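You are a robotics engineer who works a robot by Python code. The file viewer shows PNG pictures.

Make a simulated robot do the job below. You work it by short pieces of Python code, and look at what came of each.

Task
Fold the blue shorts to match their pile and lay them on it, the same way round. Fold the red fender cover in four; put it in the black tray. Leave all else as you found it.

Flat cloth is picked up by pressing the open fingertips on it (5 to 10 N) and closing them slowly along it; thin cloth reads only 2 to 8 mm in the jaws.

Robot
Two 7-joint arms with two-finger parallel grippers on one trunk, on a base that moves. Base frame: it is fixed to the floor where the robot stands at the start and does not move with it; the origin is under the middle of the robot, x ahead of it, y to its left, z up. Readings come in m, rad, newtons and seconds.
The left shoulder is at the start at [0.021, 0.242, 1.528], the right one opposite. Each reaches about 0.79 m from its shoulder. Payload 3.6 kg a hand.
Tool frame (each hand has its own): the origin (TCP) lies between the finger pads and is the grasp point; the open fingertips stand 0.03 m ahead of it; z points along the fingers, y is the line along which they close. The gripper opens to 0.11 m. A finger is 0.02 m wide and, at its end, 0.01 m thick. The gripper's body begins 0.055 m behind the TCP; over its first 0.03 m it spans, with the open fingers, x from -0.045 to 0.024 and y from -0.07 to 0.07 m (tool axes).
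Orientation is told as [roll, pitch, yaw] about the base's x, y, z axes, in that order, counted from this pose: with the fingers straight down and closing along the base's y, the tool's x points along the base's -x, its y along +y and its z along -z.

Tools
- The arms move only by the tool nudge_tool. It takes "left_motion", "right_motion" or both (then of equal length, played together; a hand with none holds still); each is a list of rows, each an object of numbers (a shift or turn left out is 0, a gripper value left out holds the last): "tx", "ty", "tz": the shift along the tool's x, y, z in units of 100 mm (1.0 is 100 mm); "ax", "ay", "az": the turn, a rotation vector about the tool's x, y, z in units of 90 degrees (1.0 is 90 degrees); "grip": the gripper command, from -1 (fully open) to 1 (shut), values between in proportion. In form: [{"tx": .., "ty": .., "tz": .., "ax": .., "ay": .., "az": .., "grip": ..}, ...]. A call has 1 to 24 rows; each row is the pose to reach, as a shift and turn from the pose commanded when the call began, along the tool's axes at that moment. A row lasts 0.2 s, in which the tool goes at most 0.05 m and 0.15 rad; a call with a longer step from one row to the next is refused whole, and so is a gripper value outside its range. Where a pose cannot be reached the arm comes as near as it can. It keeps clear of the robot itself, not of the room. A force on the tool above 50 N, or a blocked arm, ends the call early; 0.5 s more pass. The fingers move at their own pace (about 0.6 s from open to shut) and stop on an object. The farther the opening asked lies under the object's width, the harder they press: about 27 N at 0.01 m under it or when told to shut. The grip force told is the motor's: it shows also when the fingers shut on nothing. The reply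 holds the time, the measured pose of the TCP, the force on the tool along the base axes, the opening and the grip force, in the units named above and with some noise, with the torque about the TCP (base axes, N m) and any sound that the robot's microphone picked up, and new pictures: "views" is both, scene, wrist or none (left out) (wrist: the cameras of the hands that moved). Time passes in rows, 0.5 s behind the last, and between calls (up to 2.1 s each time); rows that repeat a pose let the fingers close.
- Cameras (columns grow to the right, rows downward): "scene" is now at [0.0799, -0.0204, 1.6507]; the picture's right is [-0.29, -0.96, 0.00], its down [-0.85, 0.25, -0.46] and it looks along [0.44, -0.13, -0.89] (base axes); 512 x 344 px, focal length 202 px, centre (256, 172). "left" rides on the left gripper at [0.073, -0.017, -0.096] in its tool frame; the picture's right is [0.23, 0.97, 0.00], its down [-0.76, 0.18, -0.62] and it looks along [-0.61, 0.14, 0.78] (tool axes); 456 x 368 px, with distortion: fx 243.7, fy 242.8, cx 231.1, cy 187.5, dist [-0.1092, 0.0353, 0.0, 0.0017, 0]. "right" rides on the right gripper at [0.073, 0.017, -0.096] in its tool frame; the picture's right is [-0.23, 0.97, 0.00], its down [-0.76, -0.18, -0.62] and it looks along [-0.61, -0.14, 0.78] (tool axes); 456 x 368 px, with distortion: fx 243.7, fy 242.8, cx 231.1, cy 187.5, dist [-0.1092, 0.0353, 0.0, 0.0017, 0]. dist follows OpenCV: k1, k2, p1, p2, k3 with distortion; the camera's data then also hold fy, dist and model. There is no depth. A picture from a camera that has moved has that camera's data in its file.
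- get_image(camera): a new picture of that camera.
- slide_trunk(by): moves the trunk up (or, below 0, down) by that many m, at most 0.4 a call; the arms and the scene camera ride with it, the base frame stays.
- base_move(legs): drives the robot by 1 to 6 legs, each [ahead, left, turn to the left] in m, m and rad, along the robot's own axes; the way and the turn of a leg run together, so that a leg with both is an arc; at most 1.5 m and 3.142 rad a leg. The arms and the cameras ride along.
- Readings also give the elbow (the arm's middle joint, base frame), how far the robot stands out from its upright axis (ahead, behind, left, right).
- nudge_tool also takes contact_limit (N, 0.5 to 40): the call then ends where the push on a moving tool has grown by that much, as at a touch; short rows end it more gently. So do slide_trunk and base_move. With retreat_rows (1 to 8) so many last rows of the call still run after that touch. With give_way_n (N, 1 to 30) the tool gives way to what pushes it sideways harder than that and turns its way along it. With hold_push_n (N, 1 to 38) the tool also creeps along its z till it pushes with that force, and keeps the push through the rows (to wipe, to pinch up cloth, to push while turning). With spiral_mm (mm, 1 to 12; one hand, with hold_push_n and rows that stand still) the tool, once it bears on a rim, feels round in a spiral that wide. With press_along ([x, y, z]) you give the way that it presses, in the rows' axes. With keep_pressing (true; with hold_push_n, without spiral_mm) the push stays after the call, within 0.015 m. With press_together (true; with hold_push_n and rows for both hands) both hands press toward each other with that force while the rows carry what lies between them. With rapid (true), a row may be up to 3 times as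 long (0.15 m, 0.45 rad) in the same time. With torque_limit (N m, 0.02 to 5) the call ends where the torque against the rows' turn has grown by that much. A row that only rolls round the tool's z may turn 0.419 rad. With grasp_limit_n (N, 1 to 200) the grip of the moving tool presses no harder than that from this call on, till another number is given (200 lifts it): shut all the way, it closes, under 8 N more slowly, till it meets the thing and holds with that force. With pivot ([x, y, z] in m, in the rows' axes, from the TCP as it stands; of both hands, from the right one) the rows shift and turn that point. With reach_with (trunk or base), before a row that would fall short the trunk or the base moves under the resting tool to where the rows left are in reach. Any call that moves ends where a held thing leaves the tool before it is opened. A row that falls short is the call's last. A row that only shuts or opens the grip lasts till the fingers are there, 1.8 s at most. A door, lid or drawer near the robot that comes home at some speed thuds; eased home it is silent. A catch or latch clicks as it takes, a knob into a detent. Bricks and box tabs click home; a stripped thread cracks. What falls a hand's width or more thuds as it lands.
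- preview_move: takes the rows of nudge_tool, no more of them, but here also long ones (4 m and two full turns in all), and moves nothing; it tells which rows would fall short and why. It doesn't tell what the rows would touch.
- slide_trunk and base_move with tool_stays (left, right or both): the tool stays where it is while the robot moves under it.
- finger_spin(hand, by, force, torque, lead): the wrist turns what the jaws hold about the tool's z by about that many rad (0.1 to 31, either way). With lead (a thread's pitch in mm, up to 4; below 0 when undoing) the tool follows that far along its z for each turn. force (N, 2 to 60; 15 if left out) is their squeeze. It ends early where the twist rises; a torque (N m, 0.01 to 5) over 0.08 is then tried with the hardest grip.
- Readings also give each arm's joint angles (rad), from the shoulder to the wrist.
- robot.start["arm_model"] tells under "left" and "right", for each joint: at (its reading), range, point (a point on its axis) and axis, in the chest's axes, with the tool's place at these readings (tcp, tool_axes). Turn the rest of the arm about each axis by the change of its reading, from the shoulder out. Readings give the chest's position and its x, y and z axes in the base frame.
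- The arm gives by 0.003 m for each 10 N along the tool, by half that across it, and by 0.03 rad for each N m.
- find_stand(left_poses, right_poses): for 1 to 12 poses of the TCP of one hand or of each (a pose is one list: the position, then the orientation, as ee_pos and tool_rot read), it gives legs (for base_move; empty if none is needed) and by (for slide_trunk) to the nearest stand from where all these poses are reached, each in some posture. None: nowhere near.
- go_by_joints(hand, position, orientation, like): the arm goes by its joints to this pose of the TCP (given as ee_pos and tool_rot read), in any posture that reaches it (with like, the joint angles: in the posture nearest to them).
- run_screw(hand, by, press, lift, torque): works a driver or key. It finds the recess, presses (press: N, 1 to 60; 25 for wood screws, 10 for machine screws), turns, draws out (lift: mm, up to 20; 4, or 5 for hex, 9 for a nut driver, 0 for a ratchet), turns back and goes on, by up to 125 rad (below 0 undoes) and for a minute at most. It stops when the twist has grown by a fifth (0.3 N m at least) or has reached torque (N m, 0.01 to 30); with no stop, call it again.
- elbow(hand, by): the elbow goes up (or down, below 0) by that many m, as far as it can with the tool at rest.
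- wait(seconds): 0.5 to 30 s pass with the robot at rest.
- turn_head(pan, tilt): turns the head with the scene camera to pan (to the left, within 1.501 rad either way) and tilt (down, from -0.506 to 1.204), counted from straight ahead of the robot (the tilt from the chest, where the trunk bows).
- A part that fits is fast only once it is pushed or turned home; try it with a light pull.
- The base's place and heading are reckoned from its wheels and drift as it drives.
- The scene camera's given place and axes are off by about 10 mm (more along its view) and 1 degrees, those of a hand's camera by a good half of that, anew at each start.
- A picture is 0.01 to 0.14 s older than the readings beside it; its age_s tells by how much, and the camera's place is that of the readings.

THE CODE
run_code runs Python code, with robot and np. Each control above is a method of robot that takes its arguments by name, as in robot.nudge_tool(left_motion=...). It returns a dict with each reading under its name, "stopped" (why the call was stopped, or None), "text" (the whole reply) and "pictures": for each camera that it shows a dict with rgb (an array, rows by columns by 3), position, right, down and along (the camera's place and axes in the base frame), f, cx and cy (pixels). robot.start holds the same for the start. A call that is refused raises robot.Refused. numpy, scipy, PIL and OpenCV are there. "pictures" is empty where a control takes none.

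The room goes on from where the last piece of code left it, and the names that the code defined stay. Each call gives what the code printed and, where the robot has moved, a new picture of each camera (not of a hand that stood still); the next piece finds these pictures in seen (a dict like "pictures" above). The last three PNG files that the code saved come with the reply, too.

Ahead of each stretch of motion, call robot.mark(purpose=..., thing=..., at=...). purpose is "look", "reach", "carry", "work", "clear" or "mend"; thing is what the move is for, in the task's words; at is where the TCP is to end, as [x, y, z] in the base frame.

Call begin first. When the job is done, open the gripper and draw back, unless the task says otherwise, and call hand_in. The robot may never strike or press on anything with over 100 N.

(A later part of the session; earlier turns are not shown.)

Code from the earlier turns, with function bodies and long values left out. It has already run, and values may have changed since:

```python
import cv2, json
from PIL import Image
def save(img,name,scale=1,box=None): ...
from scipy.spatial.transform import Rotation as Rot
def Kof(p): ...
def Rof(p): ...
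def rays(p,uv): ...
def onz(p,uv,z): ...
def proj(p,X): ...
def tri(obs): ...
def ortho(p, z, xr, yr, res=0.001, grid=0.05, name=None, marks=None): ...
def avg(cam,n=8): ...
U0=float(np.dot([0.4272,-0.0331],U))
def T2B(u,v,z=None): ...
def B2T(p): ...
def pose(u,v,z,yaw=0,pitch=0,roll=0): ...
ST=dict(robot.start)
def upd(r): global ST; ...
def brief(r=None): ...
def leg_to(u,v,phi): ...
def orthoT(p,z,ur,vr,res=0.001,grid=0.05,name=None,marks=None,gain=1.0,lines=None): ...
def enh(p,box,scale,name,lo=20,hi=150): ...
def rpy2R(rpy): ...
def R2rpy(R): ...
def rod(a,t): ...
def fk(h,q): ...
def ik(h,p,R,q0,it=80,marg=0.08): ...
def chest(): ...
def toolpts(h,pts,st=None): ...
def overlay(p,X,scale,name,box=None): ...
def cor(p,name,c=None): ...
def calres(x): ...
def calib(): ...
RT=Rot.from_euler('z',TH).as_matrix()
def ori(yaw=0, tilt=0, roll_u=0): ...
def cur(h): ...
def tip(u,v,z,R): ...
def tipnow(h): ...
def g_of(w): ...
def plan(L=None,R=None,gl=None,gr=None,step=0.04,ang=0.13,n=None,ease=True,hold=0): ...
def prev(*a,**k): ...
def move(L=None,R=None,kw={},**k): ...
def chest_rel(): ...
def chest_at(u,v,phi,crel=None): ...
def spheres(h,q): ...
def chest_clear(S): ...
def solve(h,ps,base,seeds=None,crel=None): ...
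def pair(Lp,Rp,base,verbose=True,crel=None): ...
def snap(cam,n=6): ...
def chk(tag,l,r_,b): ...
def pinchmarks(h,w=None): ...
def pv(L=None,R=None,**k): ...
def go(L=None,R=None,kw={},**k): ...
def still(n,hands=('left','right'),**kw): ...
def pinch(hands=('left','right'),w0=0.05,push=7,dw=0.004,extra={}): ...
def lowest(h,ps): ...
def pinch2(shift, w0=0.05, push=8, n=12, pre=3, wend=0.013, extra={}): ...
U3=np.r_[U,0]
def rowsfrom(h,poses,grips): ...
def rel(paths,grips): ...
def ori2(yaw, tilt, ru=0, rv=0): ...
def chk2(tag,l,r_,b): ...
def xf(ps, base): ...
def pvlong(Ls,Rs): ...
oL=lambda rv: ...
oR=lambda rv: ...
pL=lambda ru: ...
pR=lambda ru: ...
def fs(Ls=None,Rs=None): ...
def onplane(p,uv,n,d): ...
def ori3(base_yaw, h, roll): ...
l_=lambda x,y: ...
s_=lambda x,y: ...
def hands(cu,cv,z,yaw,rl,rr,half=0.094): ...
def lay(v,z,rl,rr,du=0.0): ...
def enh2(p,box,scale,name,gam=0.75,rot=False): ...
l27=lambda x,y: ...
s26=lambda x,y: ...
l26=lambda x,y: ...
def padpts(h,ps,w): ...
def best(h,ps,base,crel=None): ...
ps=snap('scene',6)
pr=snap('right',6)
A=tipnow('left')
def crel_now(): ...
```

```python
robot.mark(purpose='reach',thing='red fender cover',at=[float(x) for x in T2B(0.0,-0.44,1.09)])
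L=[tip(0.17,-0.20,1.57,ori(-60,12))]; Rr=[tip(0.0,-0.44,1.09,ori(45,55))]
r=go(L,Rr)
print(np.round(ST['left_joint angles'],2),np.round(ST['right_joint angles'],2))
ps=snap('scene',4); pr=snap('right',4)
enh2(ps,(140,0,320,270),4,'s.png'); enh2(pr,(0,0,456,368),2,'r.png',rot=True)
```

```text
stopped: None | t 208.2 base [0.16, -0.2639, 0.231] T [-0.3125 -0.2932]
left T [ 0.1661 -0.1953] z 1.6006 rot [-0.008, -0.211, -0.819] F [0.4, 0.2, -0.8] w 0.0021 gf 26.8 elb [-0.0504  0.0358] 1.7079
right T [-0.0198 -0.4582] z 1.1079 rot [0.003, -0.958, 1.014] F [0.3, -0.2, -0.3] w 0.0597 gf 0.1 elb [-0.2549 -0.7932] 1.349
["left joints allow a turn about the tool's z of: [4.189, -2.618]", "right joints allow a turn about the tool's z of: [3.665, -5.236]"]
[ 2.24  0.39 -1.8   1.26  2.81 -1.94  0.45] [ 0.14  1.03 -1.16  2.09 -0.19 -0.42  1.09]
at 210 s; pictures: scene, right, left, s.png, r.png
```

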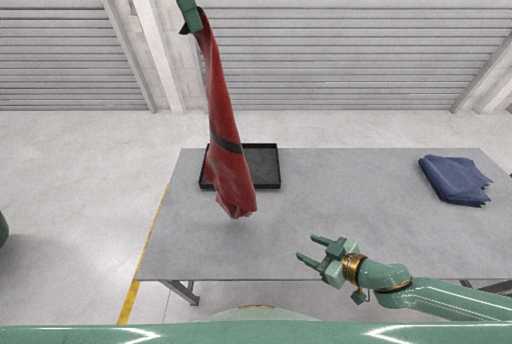

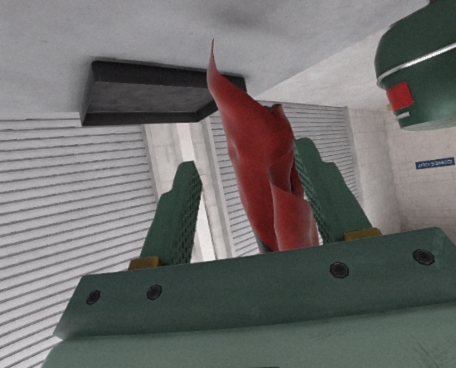

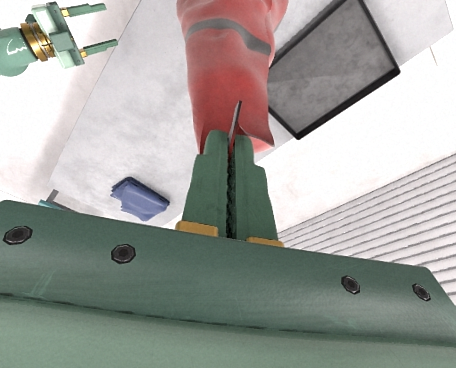

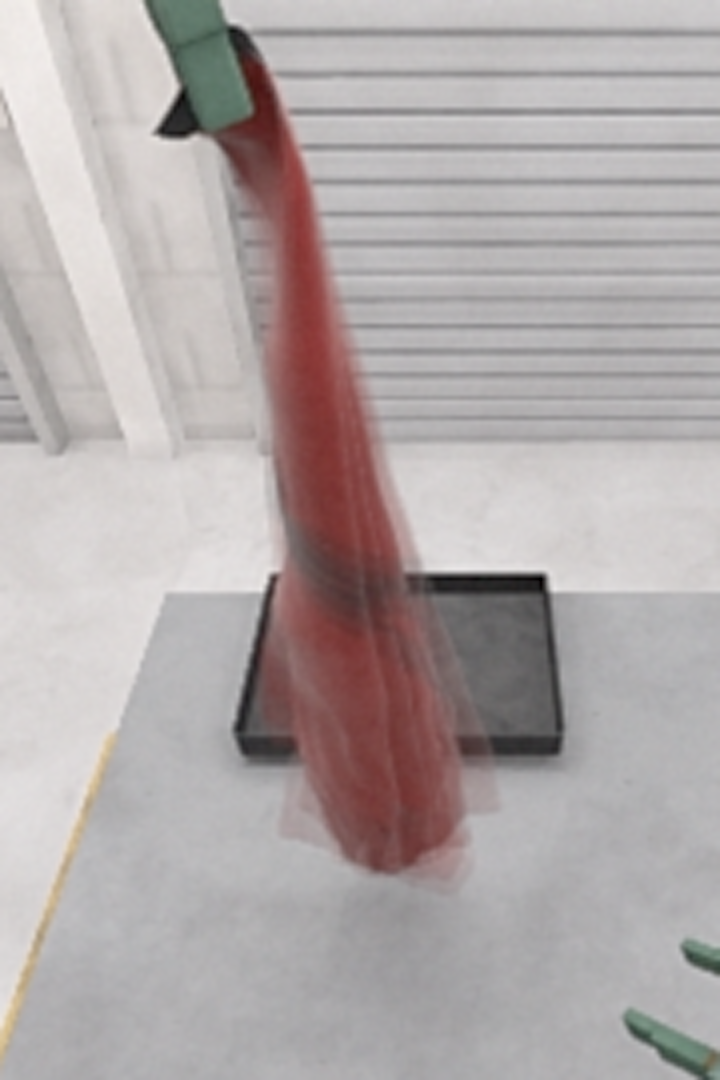

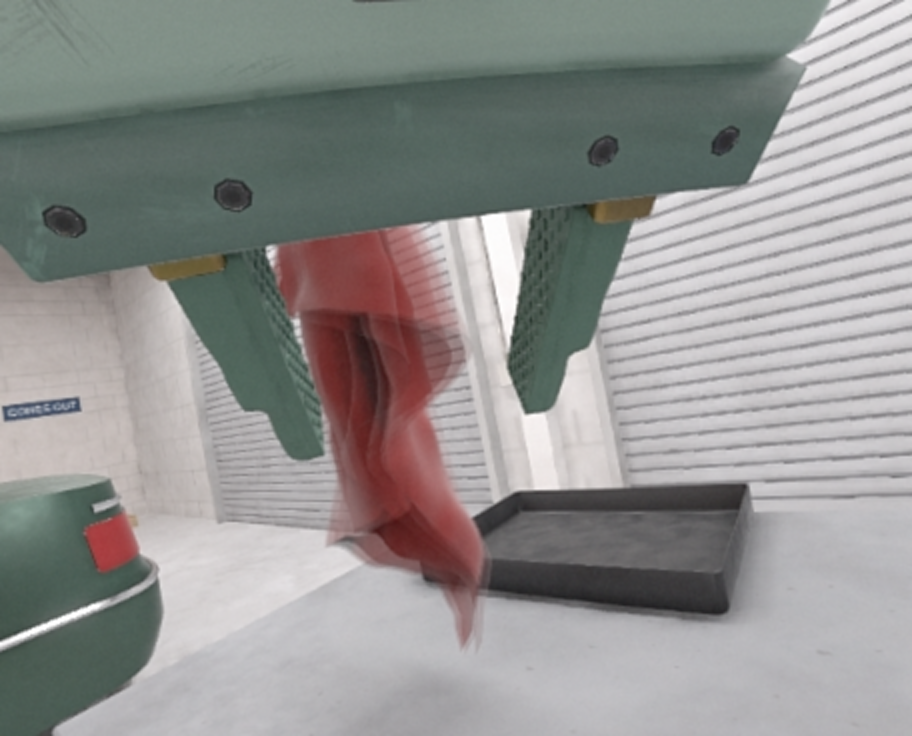

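```python
r=upd(robot.wait(seconds=3))
ps=snap('scene',3); pr=snap('right',3); pl=snap('left',3)
enh2(ps,(140,0,320,270),4,'s.png'); enh2(pr,(170,20,350,270),4,'r.png',rot=True); enh2(pl,(130,0,350,220),4,'l.png',rot=True)
```

```text
at 218 s; pictures: scene, s.png, r.png, l.png
```

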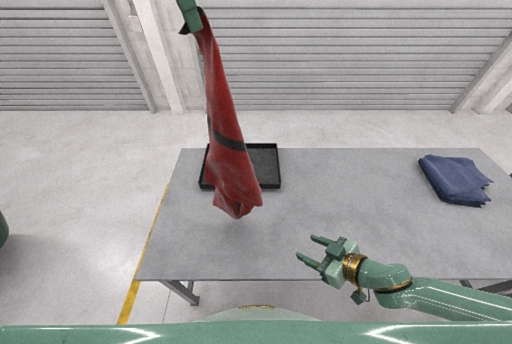

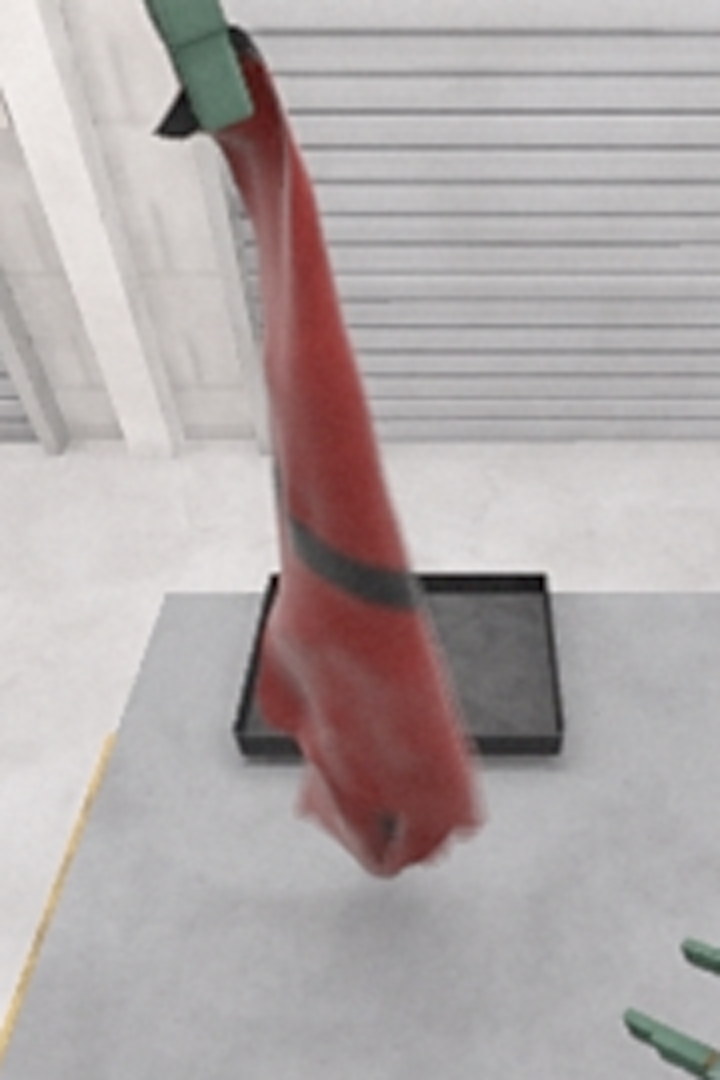

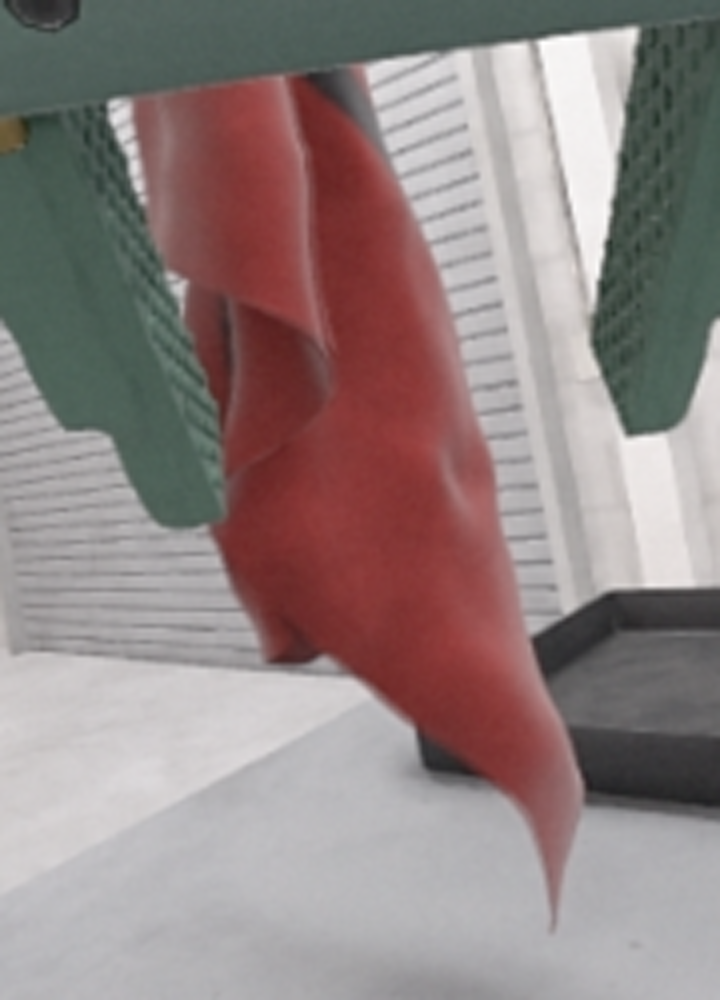

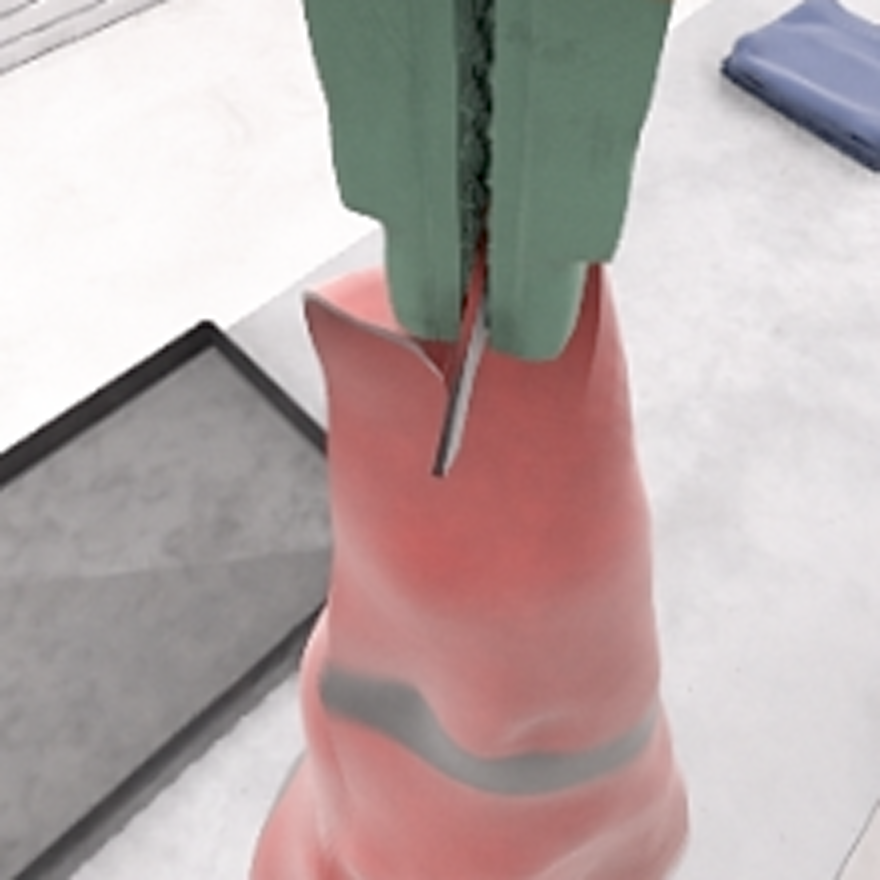

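```python
S_=[];R_=[]
for i in range(8):
    S_.append(snap('scene',1)); R_.append(snap('right',1))
print(ST['clock'])
def mont(ps_,box,scale,name,cols=4,rot=False,gam=0.7):
    t=[]
    for p in ps_:
        a=p['rgb'].astype(np.float32)[box[1]:box[3],box[0]:box[2]]
        if rot:a=a[::-1,::-1]
        a=cv2.resize(np.ascontiguousarray(a),None,fx=scale,fy=scale,interpolation=cv2.INTER_CUBIC)
        t.append((np.clip(a/255,0,1)**gam*255).astype(np.uint8))
    Image.fromarray(np.vstack([np.hstack(t[i:i+cols]) for i in range(0,len(t),cols)])).save(name)
mont(S_,(195,110,275,230),4,'s.png'); mont(R_,(195,30,330,260),2.4,'r.png',rot=True)
```

```text
215.9
at 221 s; pictures: s.png, r.png
```

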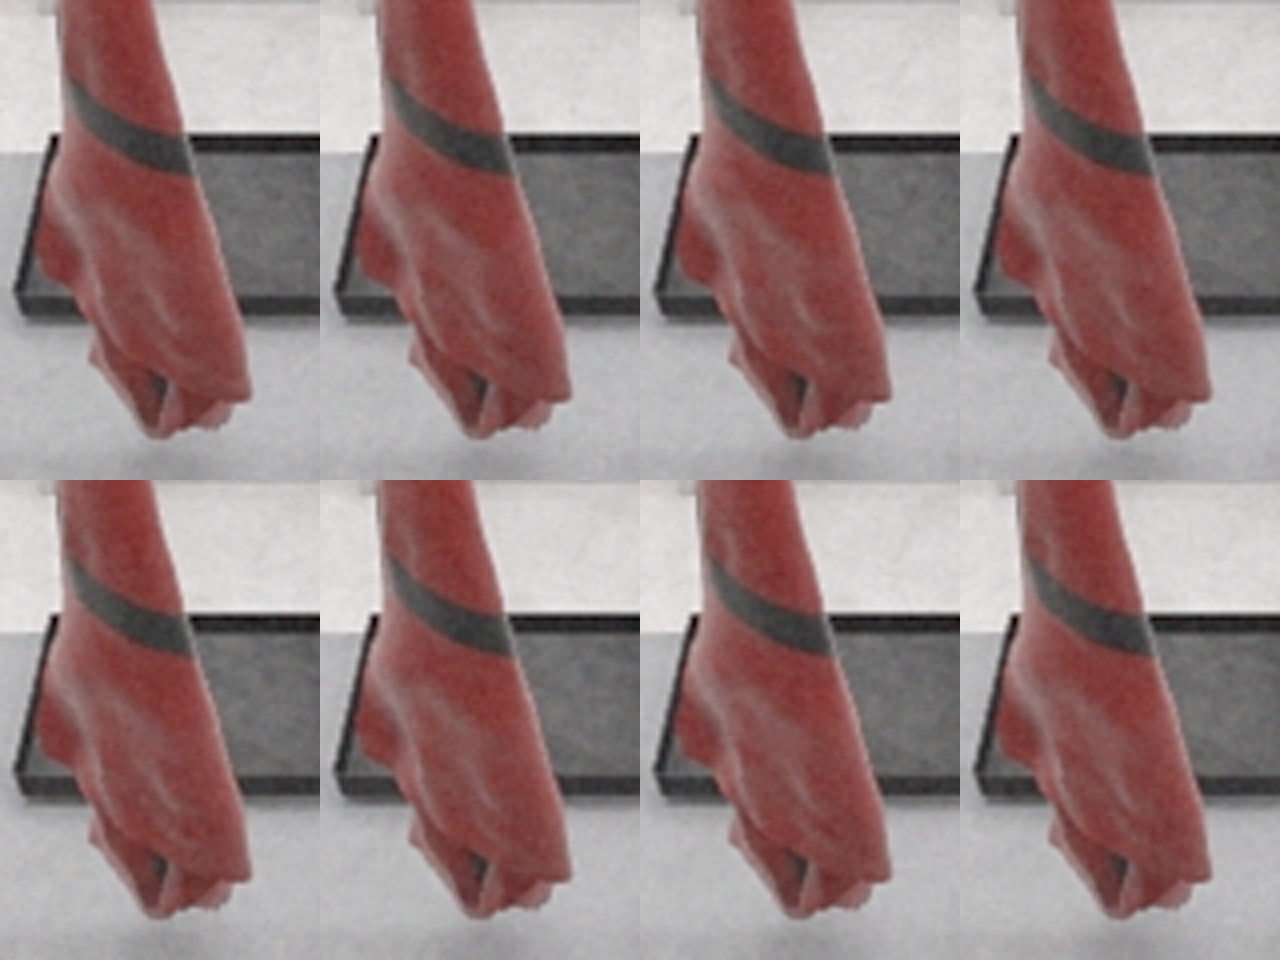

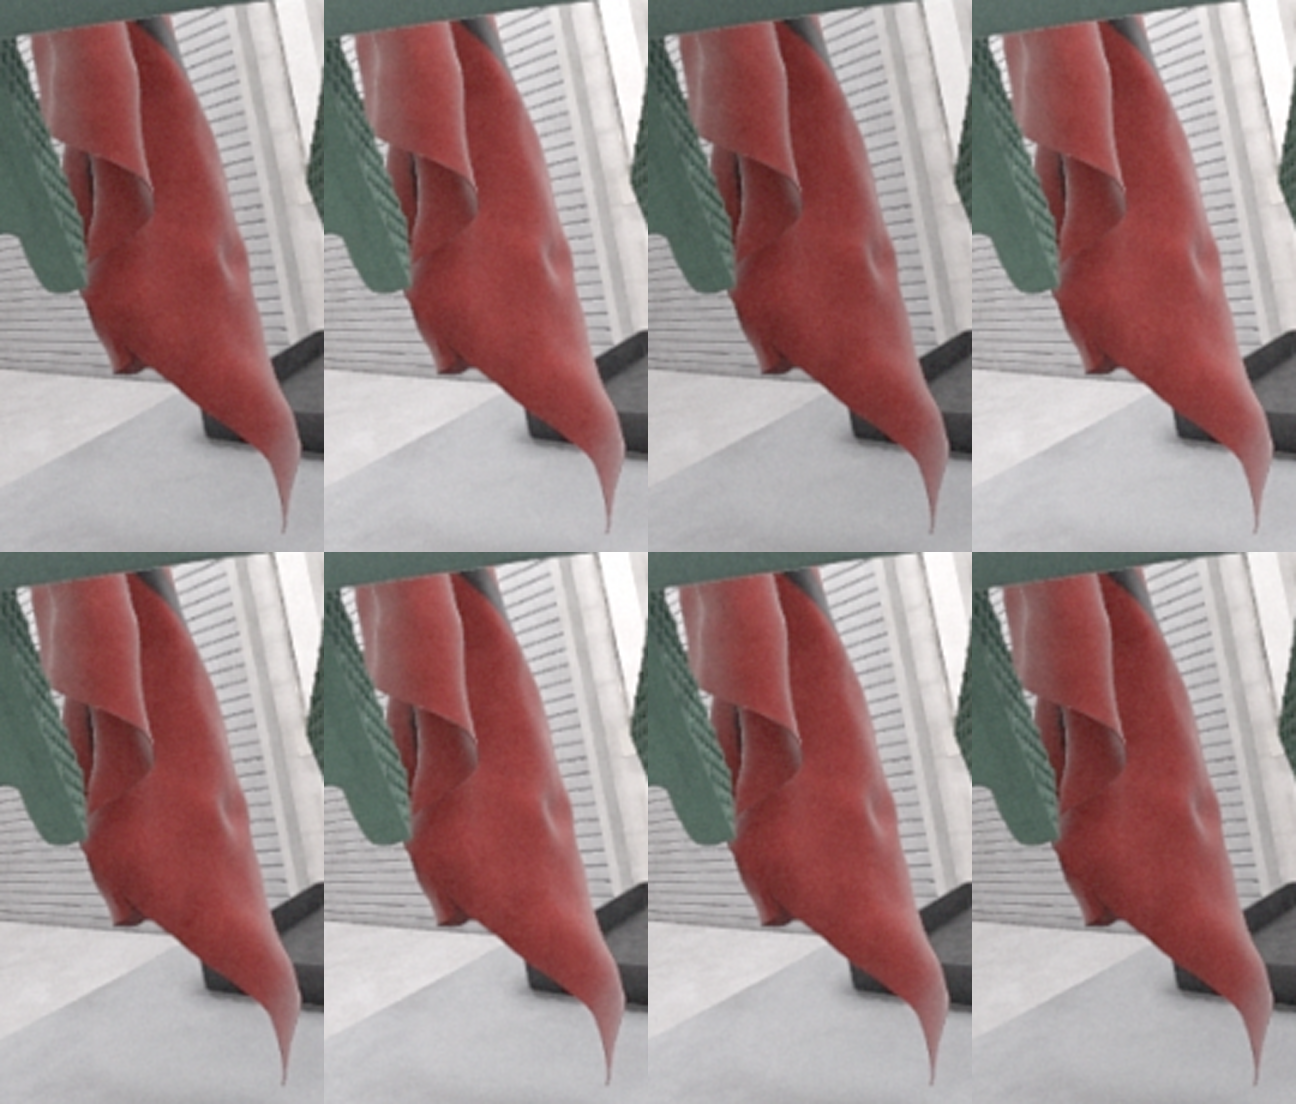

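```python
ps=snap('scene',8); pr=snap('right',6)
enh2(ps,(205,180,270,230),14,'s.png'); enh2(pr,(190,25,300,135),8,'r.png',rot=True)
print(np.r_[B2T(np.array(pr['position'])),pr['position'][2]])
r_=rays(pr,(211.7,39.2))[0]; o=np.array(pr['position'])
for t in np.arange(0.36,0.56,0.02):
    X=o+t*r_; print('%.2f'%t,np.round(np.r_[B2T(X),X[2]],3),np.round((proj(ps,X)-[205,180])*14),'%.3f'%np.linalg.norm(np.r_[B2T(X),X[2]]-tipnow('left')))
```

```text
[-0.1139 -0.5399  1.0976]
0.36 [ 0.128 -0.343  0.917] [867. 703.] 0.671
0.38 [ 0.141 -0.333  0.907] [825. 674.] 0.678
0.40 [ 0.154 -0.322  0.897] [786. 646.] 0.685
0.42 [ 0.168 -0.311  0.887] [747. 620.] 0.693
0.44 [ 0.181 -0.3    0.876] [711. 594.] 0.702
0.46 [ 0.195 -0.289  0.866] [675. 570.] 0.711
0.48 [ 0.208 -0.278  0.856] [641. 546.] 0.720
0.50 [ 0.221 -0.267  0.846] [608. 524.] 0.730
0.52 [ 0.235 -0.256  0.836] [576. 502.] 0.740
0.54 [ 0.248 -0.245  0.826] [546. 480.] 0.750
0.56 [ 0.262 -0.234  0.816] [516. 460.] 0.761
at 221 s; pictures: s.png, r.png
```

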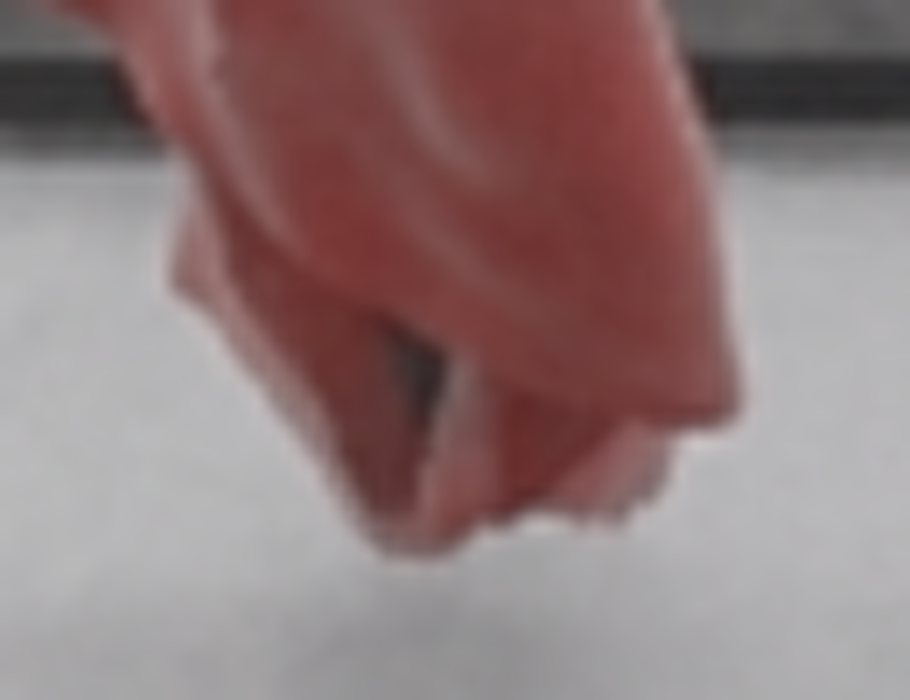

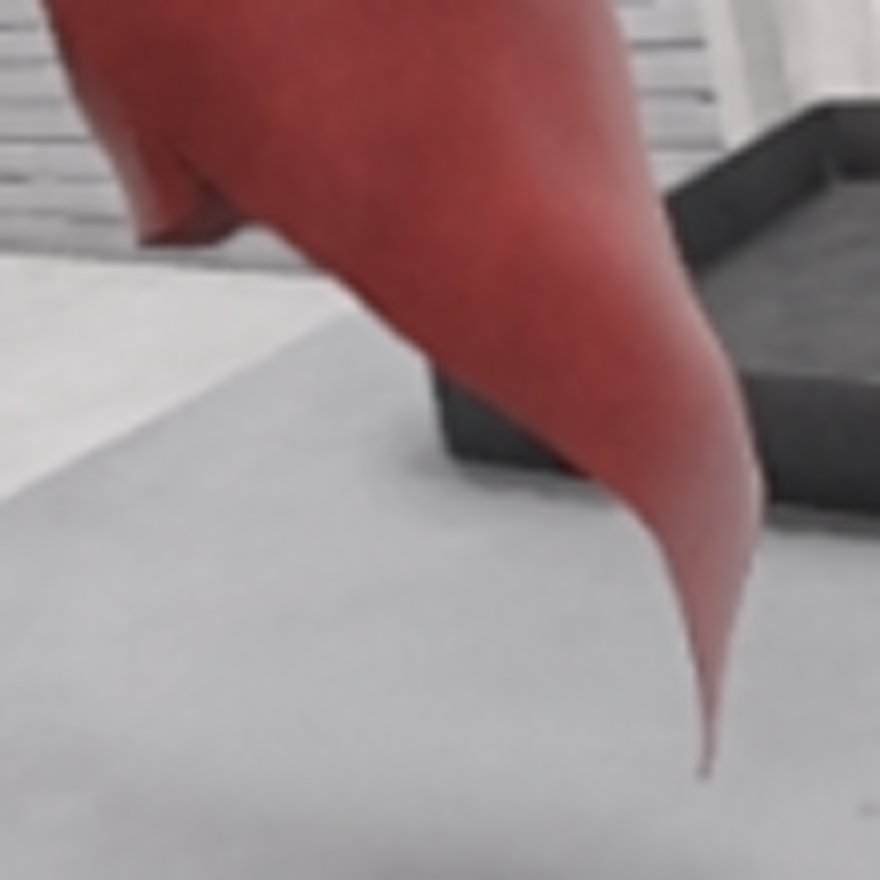

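```python
for yaw,tl,z in [(-80,38,1.68),(-70,40,1.68),(-80,45,1.70),(-60,40,1.68)]:
    L=[tip(0.06,-0.24,z,ori(yaw,tl))]; Rr=[tip(0.0,-0.45,0.99,ori(50,72))]
    print(yaw,tl,z,len(plan(L,Rr)['left_motion']),pv(L,Rr)[:300])
for yaw,tl,p in [(45,72,(0.12,-0.31,0.98)),(65,72,(0.12,-0.29,0.98)),(80,72,(0.12,-0.29,0.98)),(30,72,(0.12,-0.31,0.98))]:
    print(yaw,tl,pv(None,[tip(0.0,-0.45,0.99,ori(50,72)),tip(*p,ori(yaw,tl))])[:300])
```

```text
-80 38 1.68 6 every row is in reach
-70 40 1.68 6 every row is in reach
-80 45 1.7 7 every row is in reach
-60 40 1.68 6 every row is in reach
45 72 every row is in reach
65 72 every row is in reach
80 72 right hand would fall short: row 11 (row 11: the arm is stretched; short by 0.013 m and 0.017 rad; the last pose is in reach with the trunk moved by -0.1 m; with reach_with the robot looks for a place from which the rows are in reach)
30 72 every row is in reach
at 221 s; pictures: scene
```

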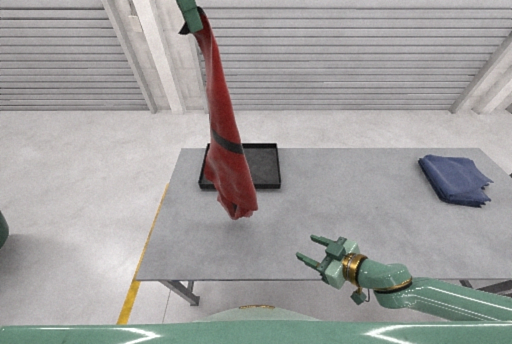

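```python
robot.mark(purpose='reach',thing='red fender cover',at=[float(x) for x in T2B(0.0,-0.45,1.0)])
L=[tip(0.06,-0.24,1.69,ori(-80,40))]; Rr=[tip(-0.02,-0.46,1.0,ori(48,70))]
r=go(L,Rr,n=13,gr=0.05)
r=upd(robot.wait(seconds=2))
ps=snap('scene',1); pr=snap('right',1)
enh2(ps,(140,60,330,320),3,'s.png'); enh2(pr,(0,0,456,368),2,'r.png',rot=True)
```

```text
stopped: None | t 224.0 base [0.16, -0.2639, 0.231] T [-0.3125 -0.2932]
left T [ 0.0558 -0.2208] z 1.7127 rot [-0.004, -0.7, -1.166] F [1.2, 0.7, 0.8] w 0.0021 gf 26.6 elb [-0.0858  0.1086] 1.6981
right T [-0.0389 -0.4804] z 1.0106 rot [0.001, -1.222, 1.063] F [0.6, -0.6, -0.3] w 0.0498 gf 0.0 elb [-0.3614 -0.6946] 1.266
["left joints allow a turn about the tool's z of: [4.189, -2.618]", "right joints allow a turn about the tool's z of: [3.665, -3.84]"]
at 227 s; pictures: scene, right, left, s.png, r.png
```

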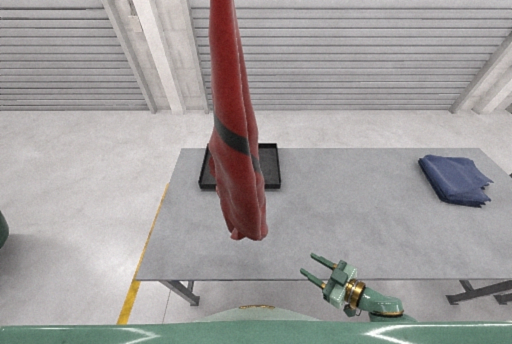

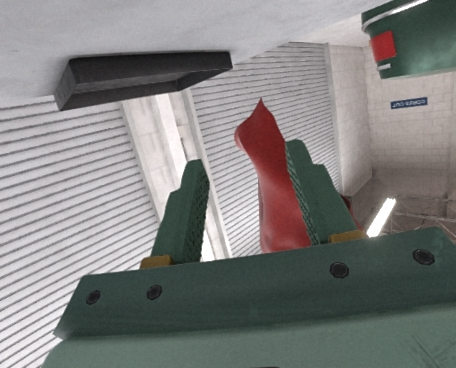

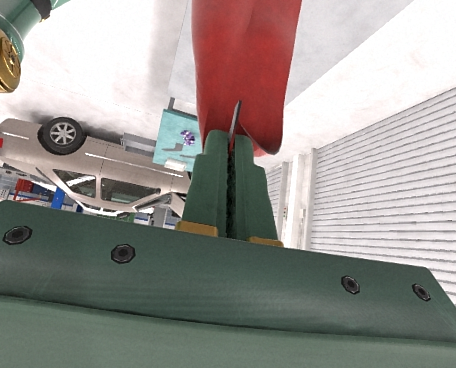

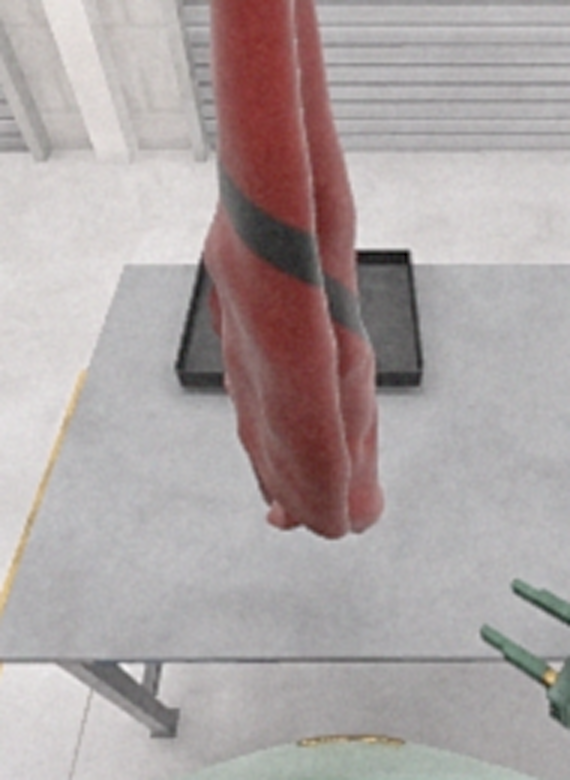

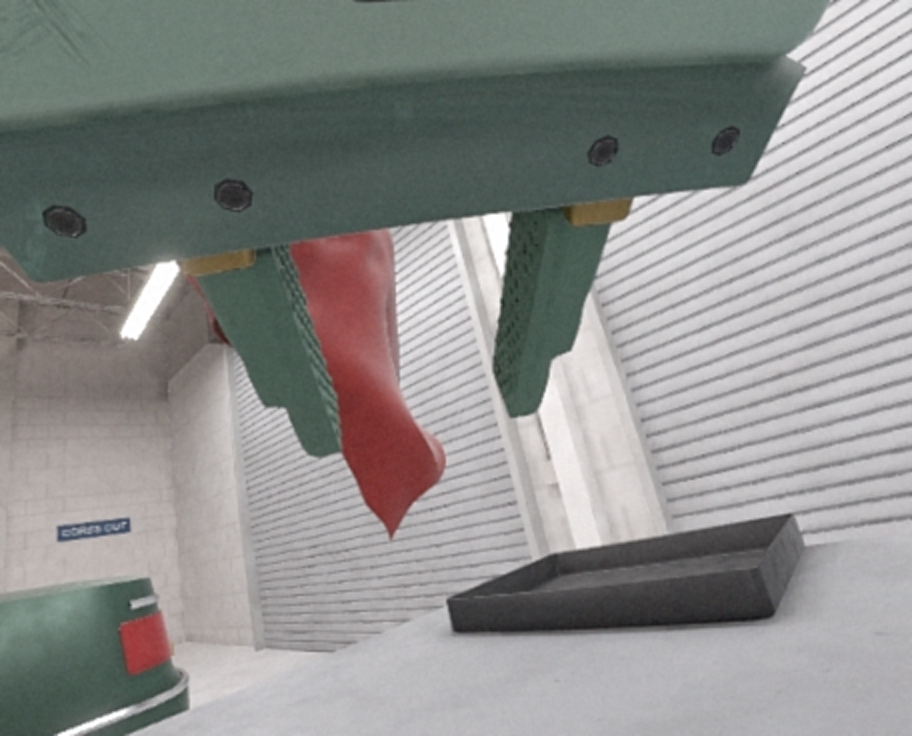

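```python
S_=[];R_=[]
for i in range(4):
    S_.append(snap('scene',1)); R_.append(snap('right',1))
mont(S_,(205,150,285,260),4,'s.png'); mont(R_,(220,85,340,260),2.7,'r.png',rot=True)
```

```text
at 231 s; pictures: s.png, r.png
```

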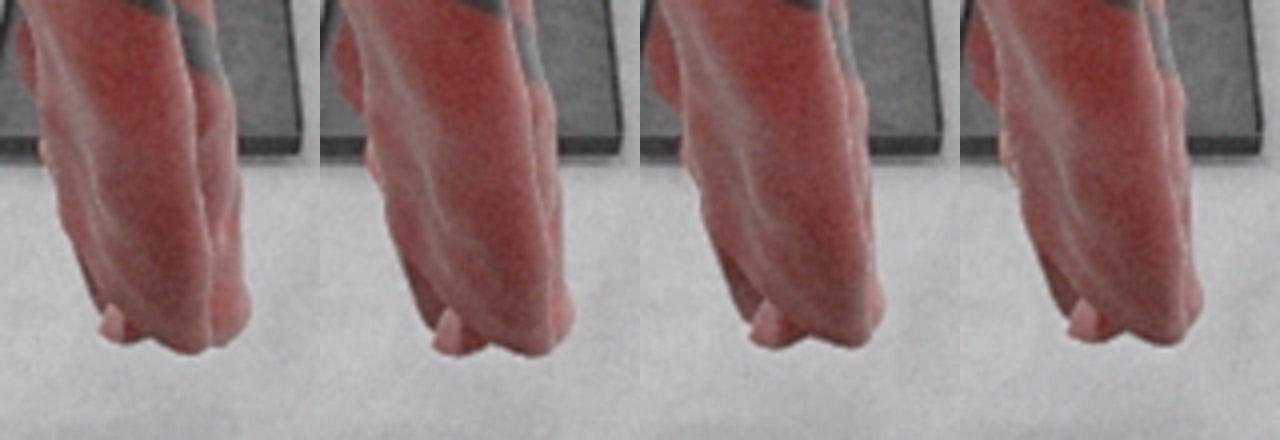

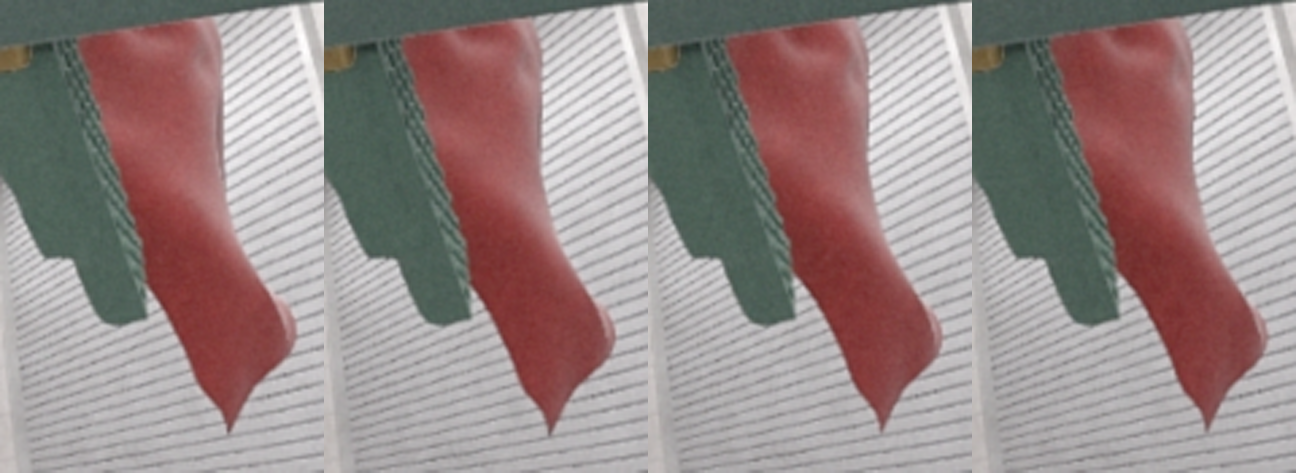

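```python
pr=snap('right',3); ps=snap('scene',3)
def lowest_red(p,box):
    a=p['rgb'].astype(float); m=(a[...,0]>a[...,1]+25)&(a[...,0]>a[...,2]+20)
    mm=np.zeros_like(m); mm[box[1]:box[3],box[0]:box[2]]=m[box[1]:box[3],box[0]:box[2]]
    ys,xs=np.nonzero(mm); y=ys.min(); return xs[ys<=y+0].mean(),y
c1=lowest_red(pr,(200,60,300,200)); print(c1); pr1=pr
r_=rays(pr,c1)[0]; o=np.array(pr['position']); print(np.r_[B2T(o),o[2]])
for t in np.arange(0.24,0.42,0.02):
    X=o+t*r_; print('%.2f'%t,np.round(np.r_[B2T(X),X[2]],3),np.round(proj(ps,X)),'%.3f'%np.linalg.norm(np.r_[B2T(X),X[2]]-tipnow('left')))
enh2(ps,(205,190,285,260),12,'s.png'); enh2(pr,(220,85,340,260),5,'r.png',rot=True)
```

```text
(np.float64(252.0), np.int64(102))
[-0.1246 -0.5613  0.9678]
0.24 [ 0.035 -0.382  0.964] [280. 249.] 0.739
0.26 [ 0.048 -0.367  0.964] [275. 246.] 0.737
0.28 [ 0.062 -0.352  0.964] [271. 242.] 0.734
0.30 [ 0.075 -0.337  0.964] [266. 238.] 0.733
0.32 [ 0.088 -0.322  0.963] [262. 235.] 0.731
0.34 [ 0.101 -0.307  0.963] [258. 232.] 0.731
0.36 [ 0.115 -0.292  0.963] [254. 228.] 0.731
0.38 [ 0.128 -0.277  0.962] [250. 225.] 0.731
0.40 [ 0.141 -0.263  0.962] [246. 222.] 0.732
at 231 s; pictures: s.png, r.png
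```

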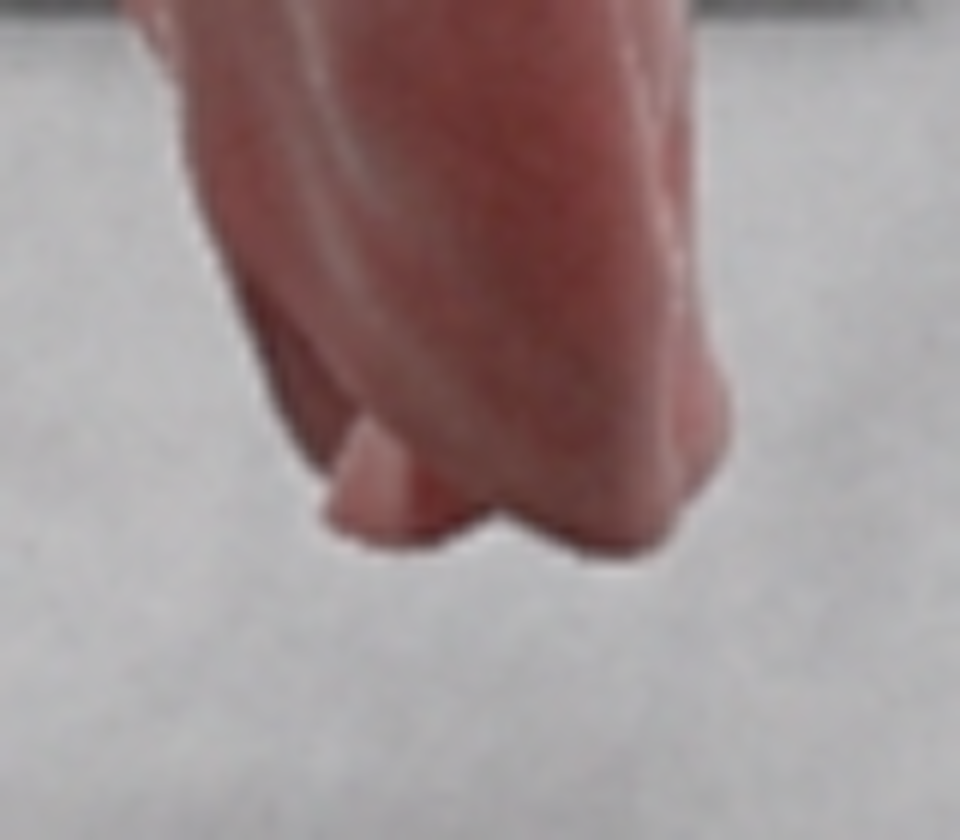

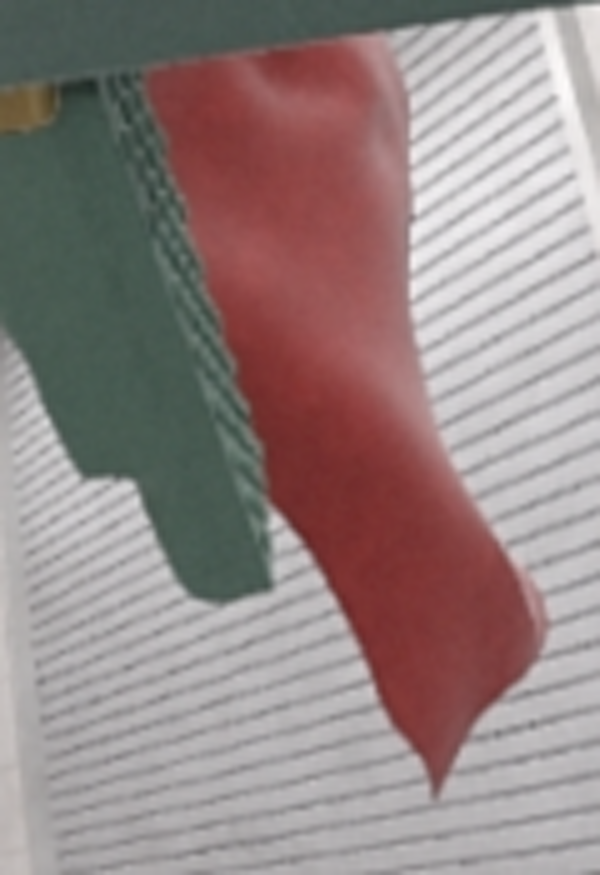

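```python
for yw in (20,25,30):
    R_g=ori(yw,72); d=RT.T@R_g[:,2]
    Cg=np.array([0.10,-0.308,0.99])
    print(yw,pv(None,[tip(*(Cg-0.07*d),R_g),tip(*(Cg+0.02*d),R_g)])[:300])
R_g=ori(25,72); d=RT.T@R_g[:,2]
robot.mark(purpose='reach',thing='red fender cover',at=[float(x) for x in T2B(0.10,-0.308,0.99)])
r=go(None,[tip(*(Cg-0.075*d),R_g)])
pr=snap('right',2); enh2(pr,(0,0,456,368),2,'r.png',rot=True)
```

```text
20 every row is in reach
25 every row is in reach
30 every row is in reach
stopped: None | t 232.2 base [0.16, -0.2639, 0.231] T [-0.3125 -0.2932]
left T [ 0.0566 -0.2204] z 1.7124 rot [-0.004, -0.7, -1.164] F [0.9, 0.4, 0.7] w 0.0021 gf 27.2 elb [-0.0847  0.1086] 1.6981
right T [ 0.0092 -0.35  ] z 1.0226 rot [0.012, -1.262, 0.653] F [1.0, -0.2, -0.8] w 0.0498 gf 0.2 elb [-0.3855 -0.5146] 1.2311
["right joints allow a turn about the tool's z of: [4.363, 0.0]"]
at 233 s; pictures: scene, right, r.png
```

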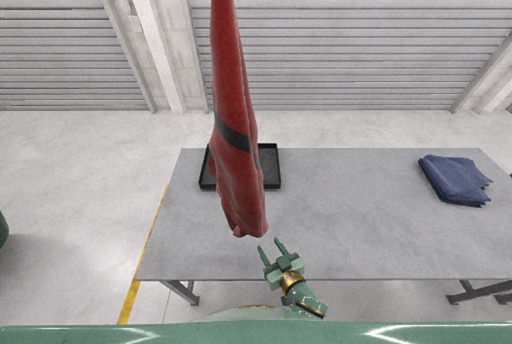

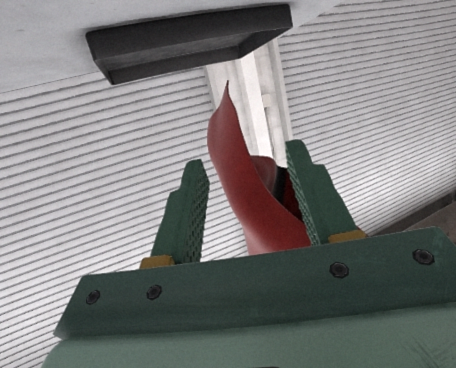

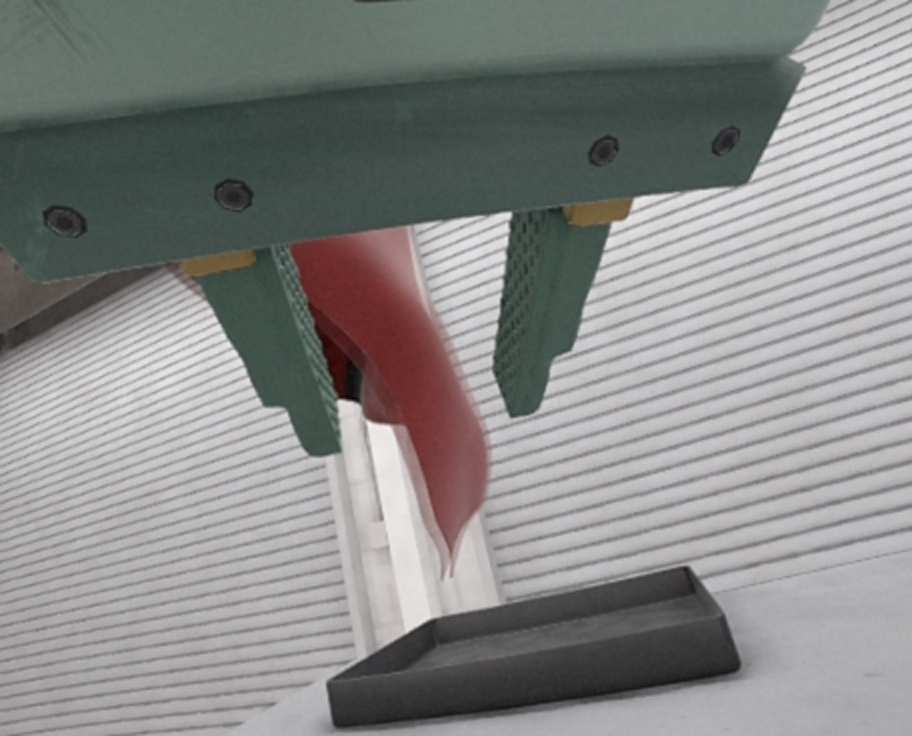

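```python
pr=snap('right',4); pr2=pr
enh2(pr,(195,70,345,260),6,'r.png',rot=True,gam=0.55)
c2=lowest_red(pr,(200,60,300,200)); print(c2)
X,e=tri([(pr1,(252,101)),(pr2,(c2[0],c2[1]-1))]); print(np.r_[B2T(X),X[2]],e)
r_=rays(pr,(281,168))[0]; o=np.array(pr['position']); print(np.r_[B2T(o),o[2]])
for t in np.arange(0.24,0.46,0.02):
    X=o+t*r_; print('%.2f'%t,np.round(np.r_[B2T(X),X[2]],3),np.round(proj(ps,X)),np.round(proj(pr1,X)),'%.3f'%np.linalg.norm(np.r_[B2T(X),X[2]]-tipnow('left')))
```

```text
(np.float64(225.0), np.int64(83))
[ 0.0907 -0.3189  0.9614] [array([-0.1, -0.5]), array([0.1, 0.8])]
[-0.0996 -0.39    0.9745]
0.24 [ 0.1   -0.278  1.047] [249. 221.] [276. 157.] 0.645
0.26 [ 0.116 -0.268  1.053] [247. 216.] [272. 159.] 0.640
0.28 [ 0.133 -0.259  1.059] [244. 211.] [268. 161.] 0.635
0.30 [ 0.15  -0.25   1.065] [241. 206.] [264. 162.] 0.631
0.32 [ 0.166 -0.24   1.071] [239. 201.] [261. 164.] 0.628
0.34 [ 0.183 -0.231  1.077] [236. 196.] [258. 165.] 0.625
0.36 [ 0.2   -0.222  1.083] [234. 191.] [255. 167.] 0.623
0.38 [ 0.216 -0.212  1.089] [231. 186.] [253. 168.] 0.621
0.40 [ 0.233 -0.203  1.095] [229. 182.] [251. 169.] 0.620
0.42 [ 0.249 -0.194  1.101] [226. 177.] [248. 170.] 0.620
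0.44 [ 0.266 -0.184  1.107] [224. 173.] [246. 171.] 0.620
0.46 [ 0.283 -0.175  1.113] [222. 168.] [244. 172.] 0.621
at 235 s; pictures: r.png
```

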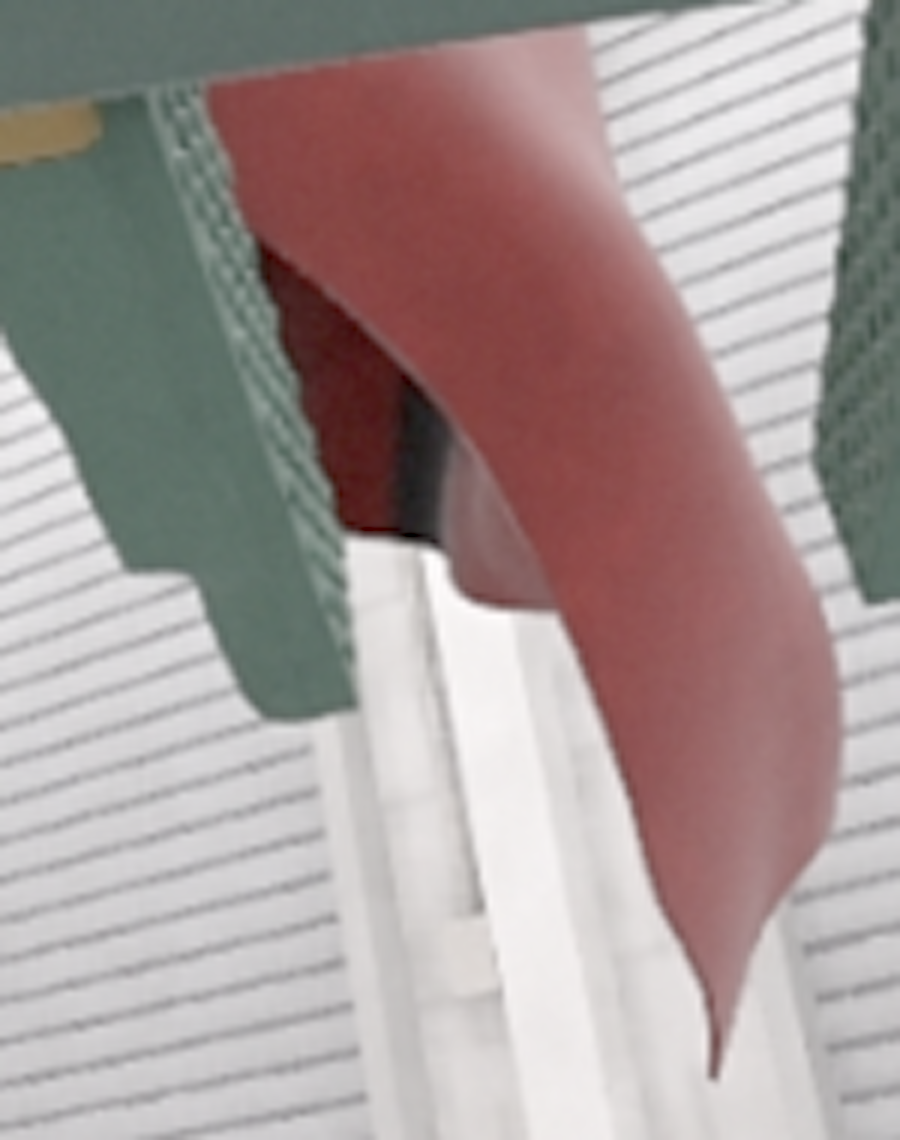

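```python
Cb=X=tri([(pr1,(252,101)),(pr2,(225,82))])[0]
dh=RT@np.array([np.cos(np.radians(25)),np.sin(np.radians(25)),0])
G=onplane(pr2,[(226,113)],dh,Cb@dh)[0]; print(G)
R_g=ori(25,72); d=RT.T@R_g[:,2]
G[2]=0.991
r=go(None,[tip(*(G+0.014*d),R_g)],step=0.03)
if r and not r['stopped']:
    pr=snap('right',1); enh2(pr,(130,60,380,270),4,'r0.png',rot=True,gam=0.6)
    r=upd(robot.nudge_tool(right_motion=[{'grip':1.0}]*3)); brief(r)
    pr=snap('right',2); enh2(pr,(130,60,380,270),4,'r.png',rot=True,gam=0.6)
```

```text
[ 0.0926 -0.323   0.9841]
stopped: None | t 237.1 base [0.1599, -0.2639, 0.231] T [-0.3126 -0.2932]
left T [ 0.0567 -0.2208] z 1.7123 rot [-0.004, -0.698, -1.164] F [1.0, 0.3, 0.7] w 0.0021 gf 27.0 elb [-0.0847  0.1086] 1.6981
right T [ 0.0794 -0.3294] z 0.9954 rot [0.002, -1.252, 0.662] F [0.9, -0.3, -0.8] w 0.0498 gf 0.1 elb [-0.2984 -0.5154] 1.2171
["right joints allow a turn about the tool's z of: [4.189, 0.0]"]
stopped: None | t 238.8 base [0.16, -0.2639, 0.231] T [-0.3125 -0.2932]
left T [ 0.0567 -0.2207] z 1.7123 rot [-0.004, -0.698, -1.164] F [1.1, 0.3, 0.8] w 0.0021 gf 27.3 elb [-0.0847  0.1086] 1.6981
right T [ 0.0791 -0.3299] z 0.9959 rot [0.0, -1.25, 0.661] F [0.9, -0.3, -0.8] w 0.0021 gf 27.0 elb [-0.2993 -0.5152] 1.2172
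at 240 s; pictures: scene, right, r0.png, r.png
```

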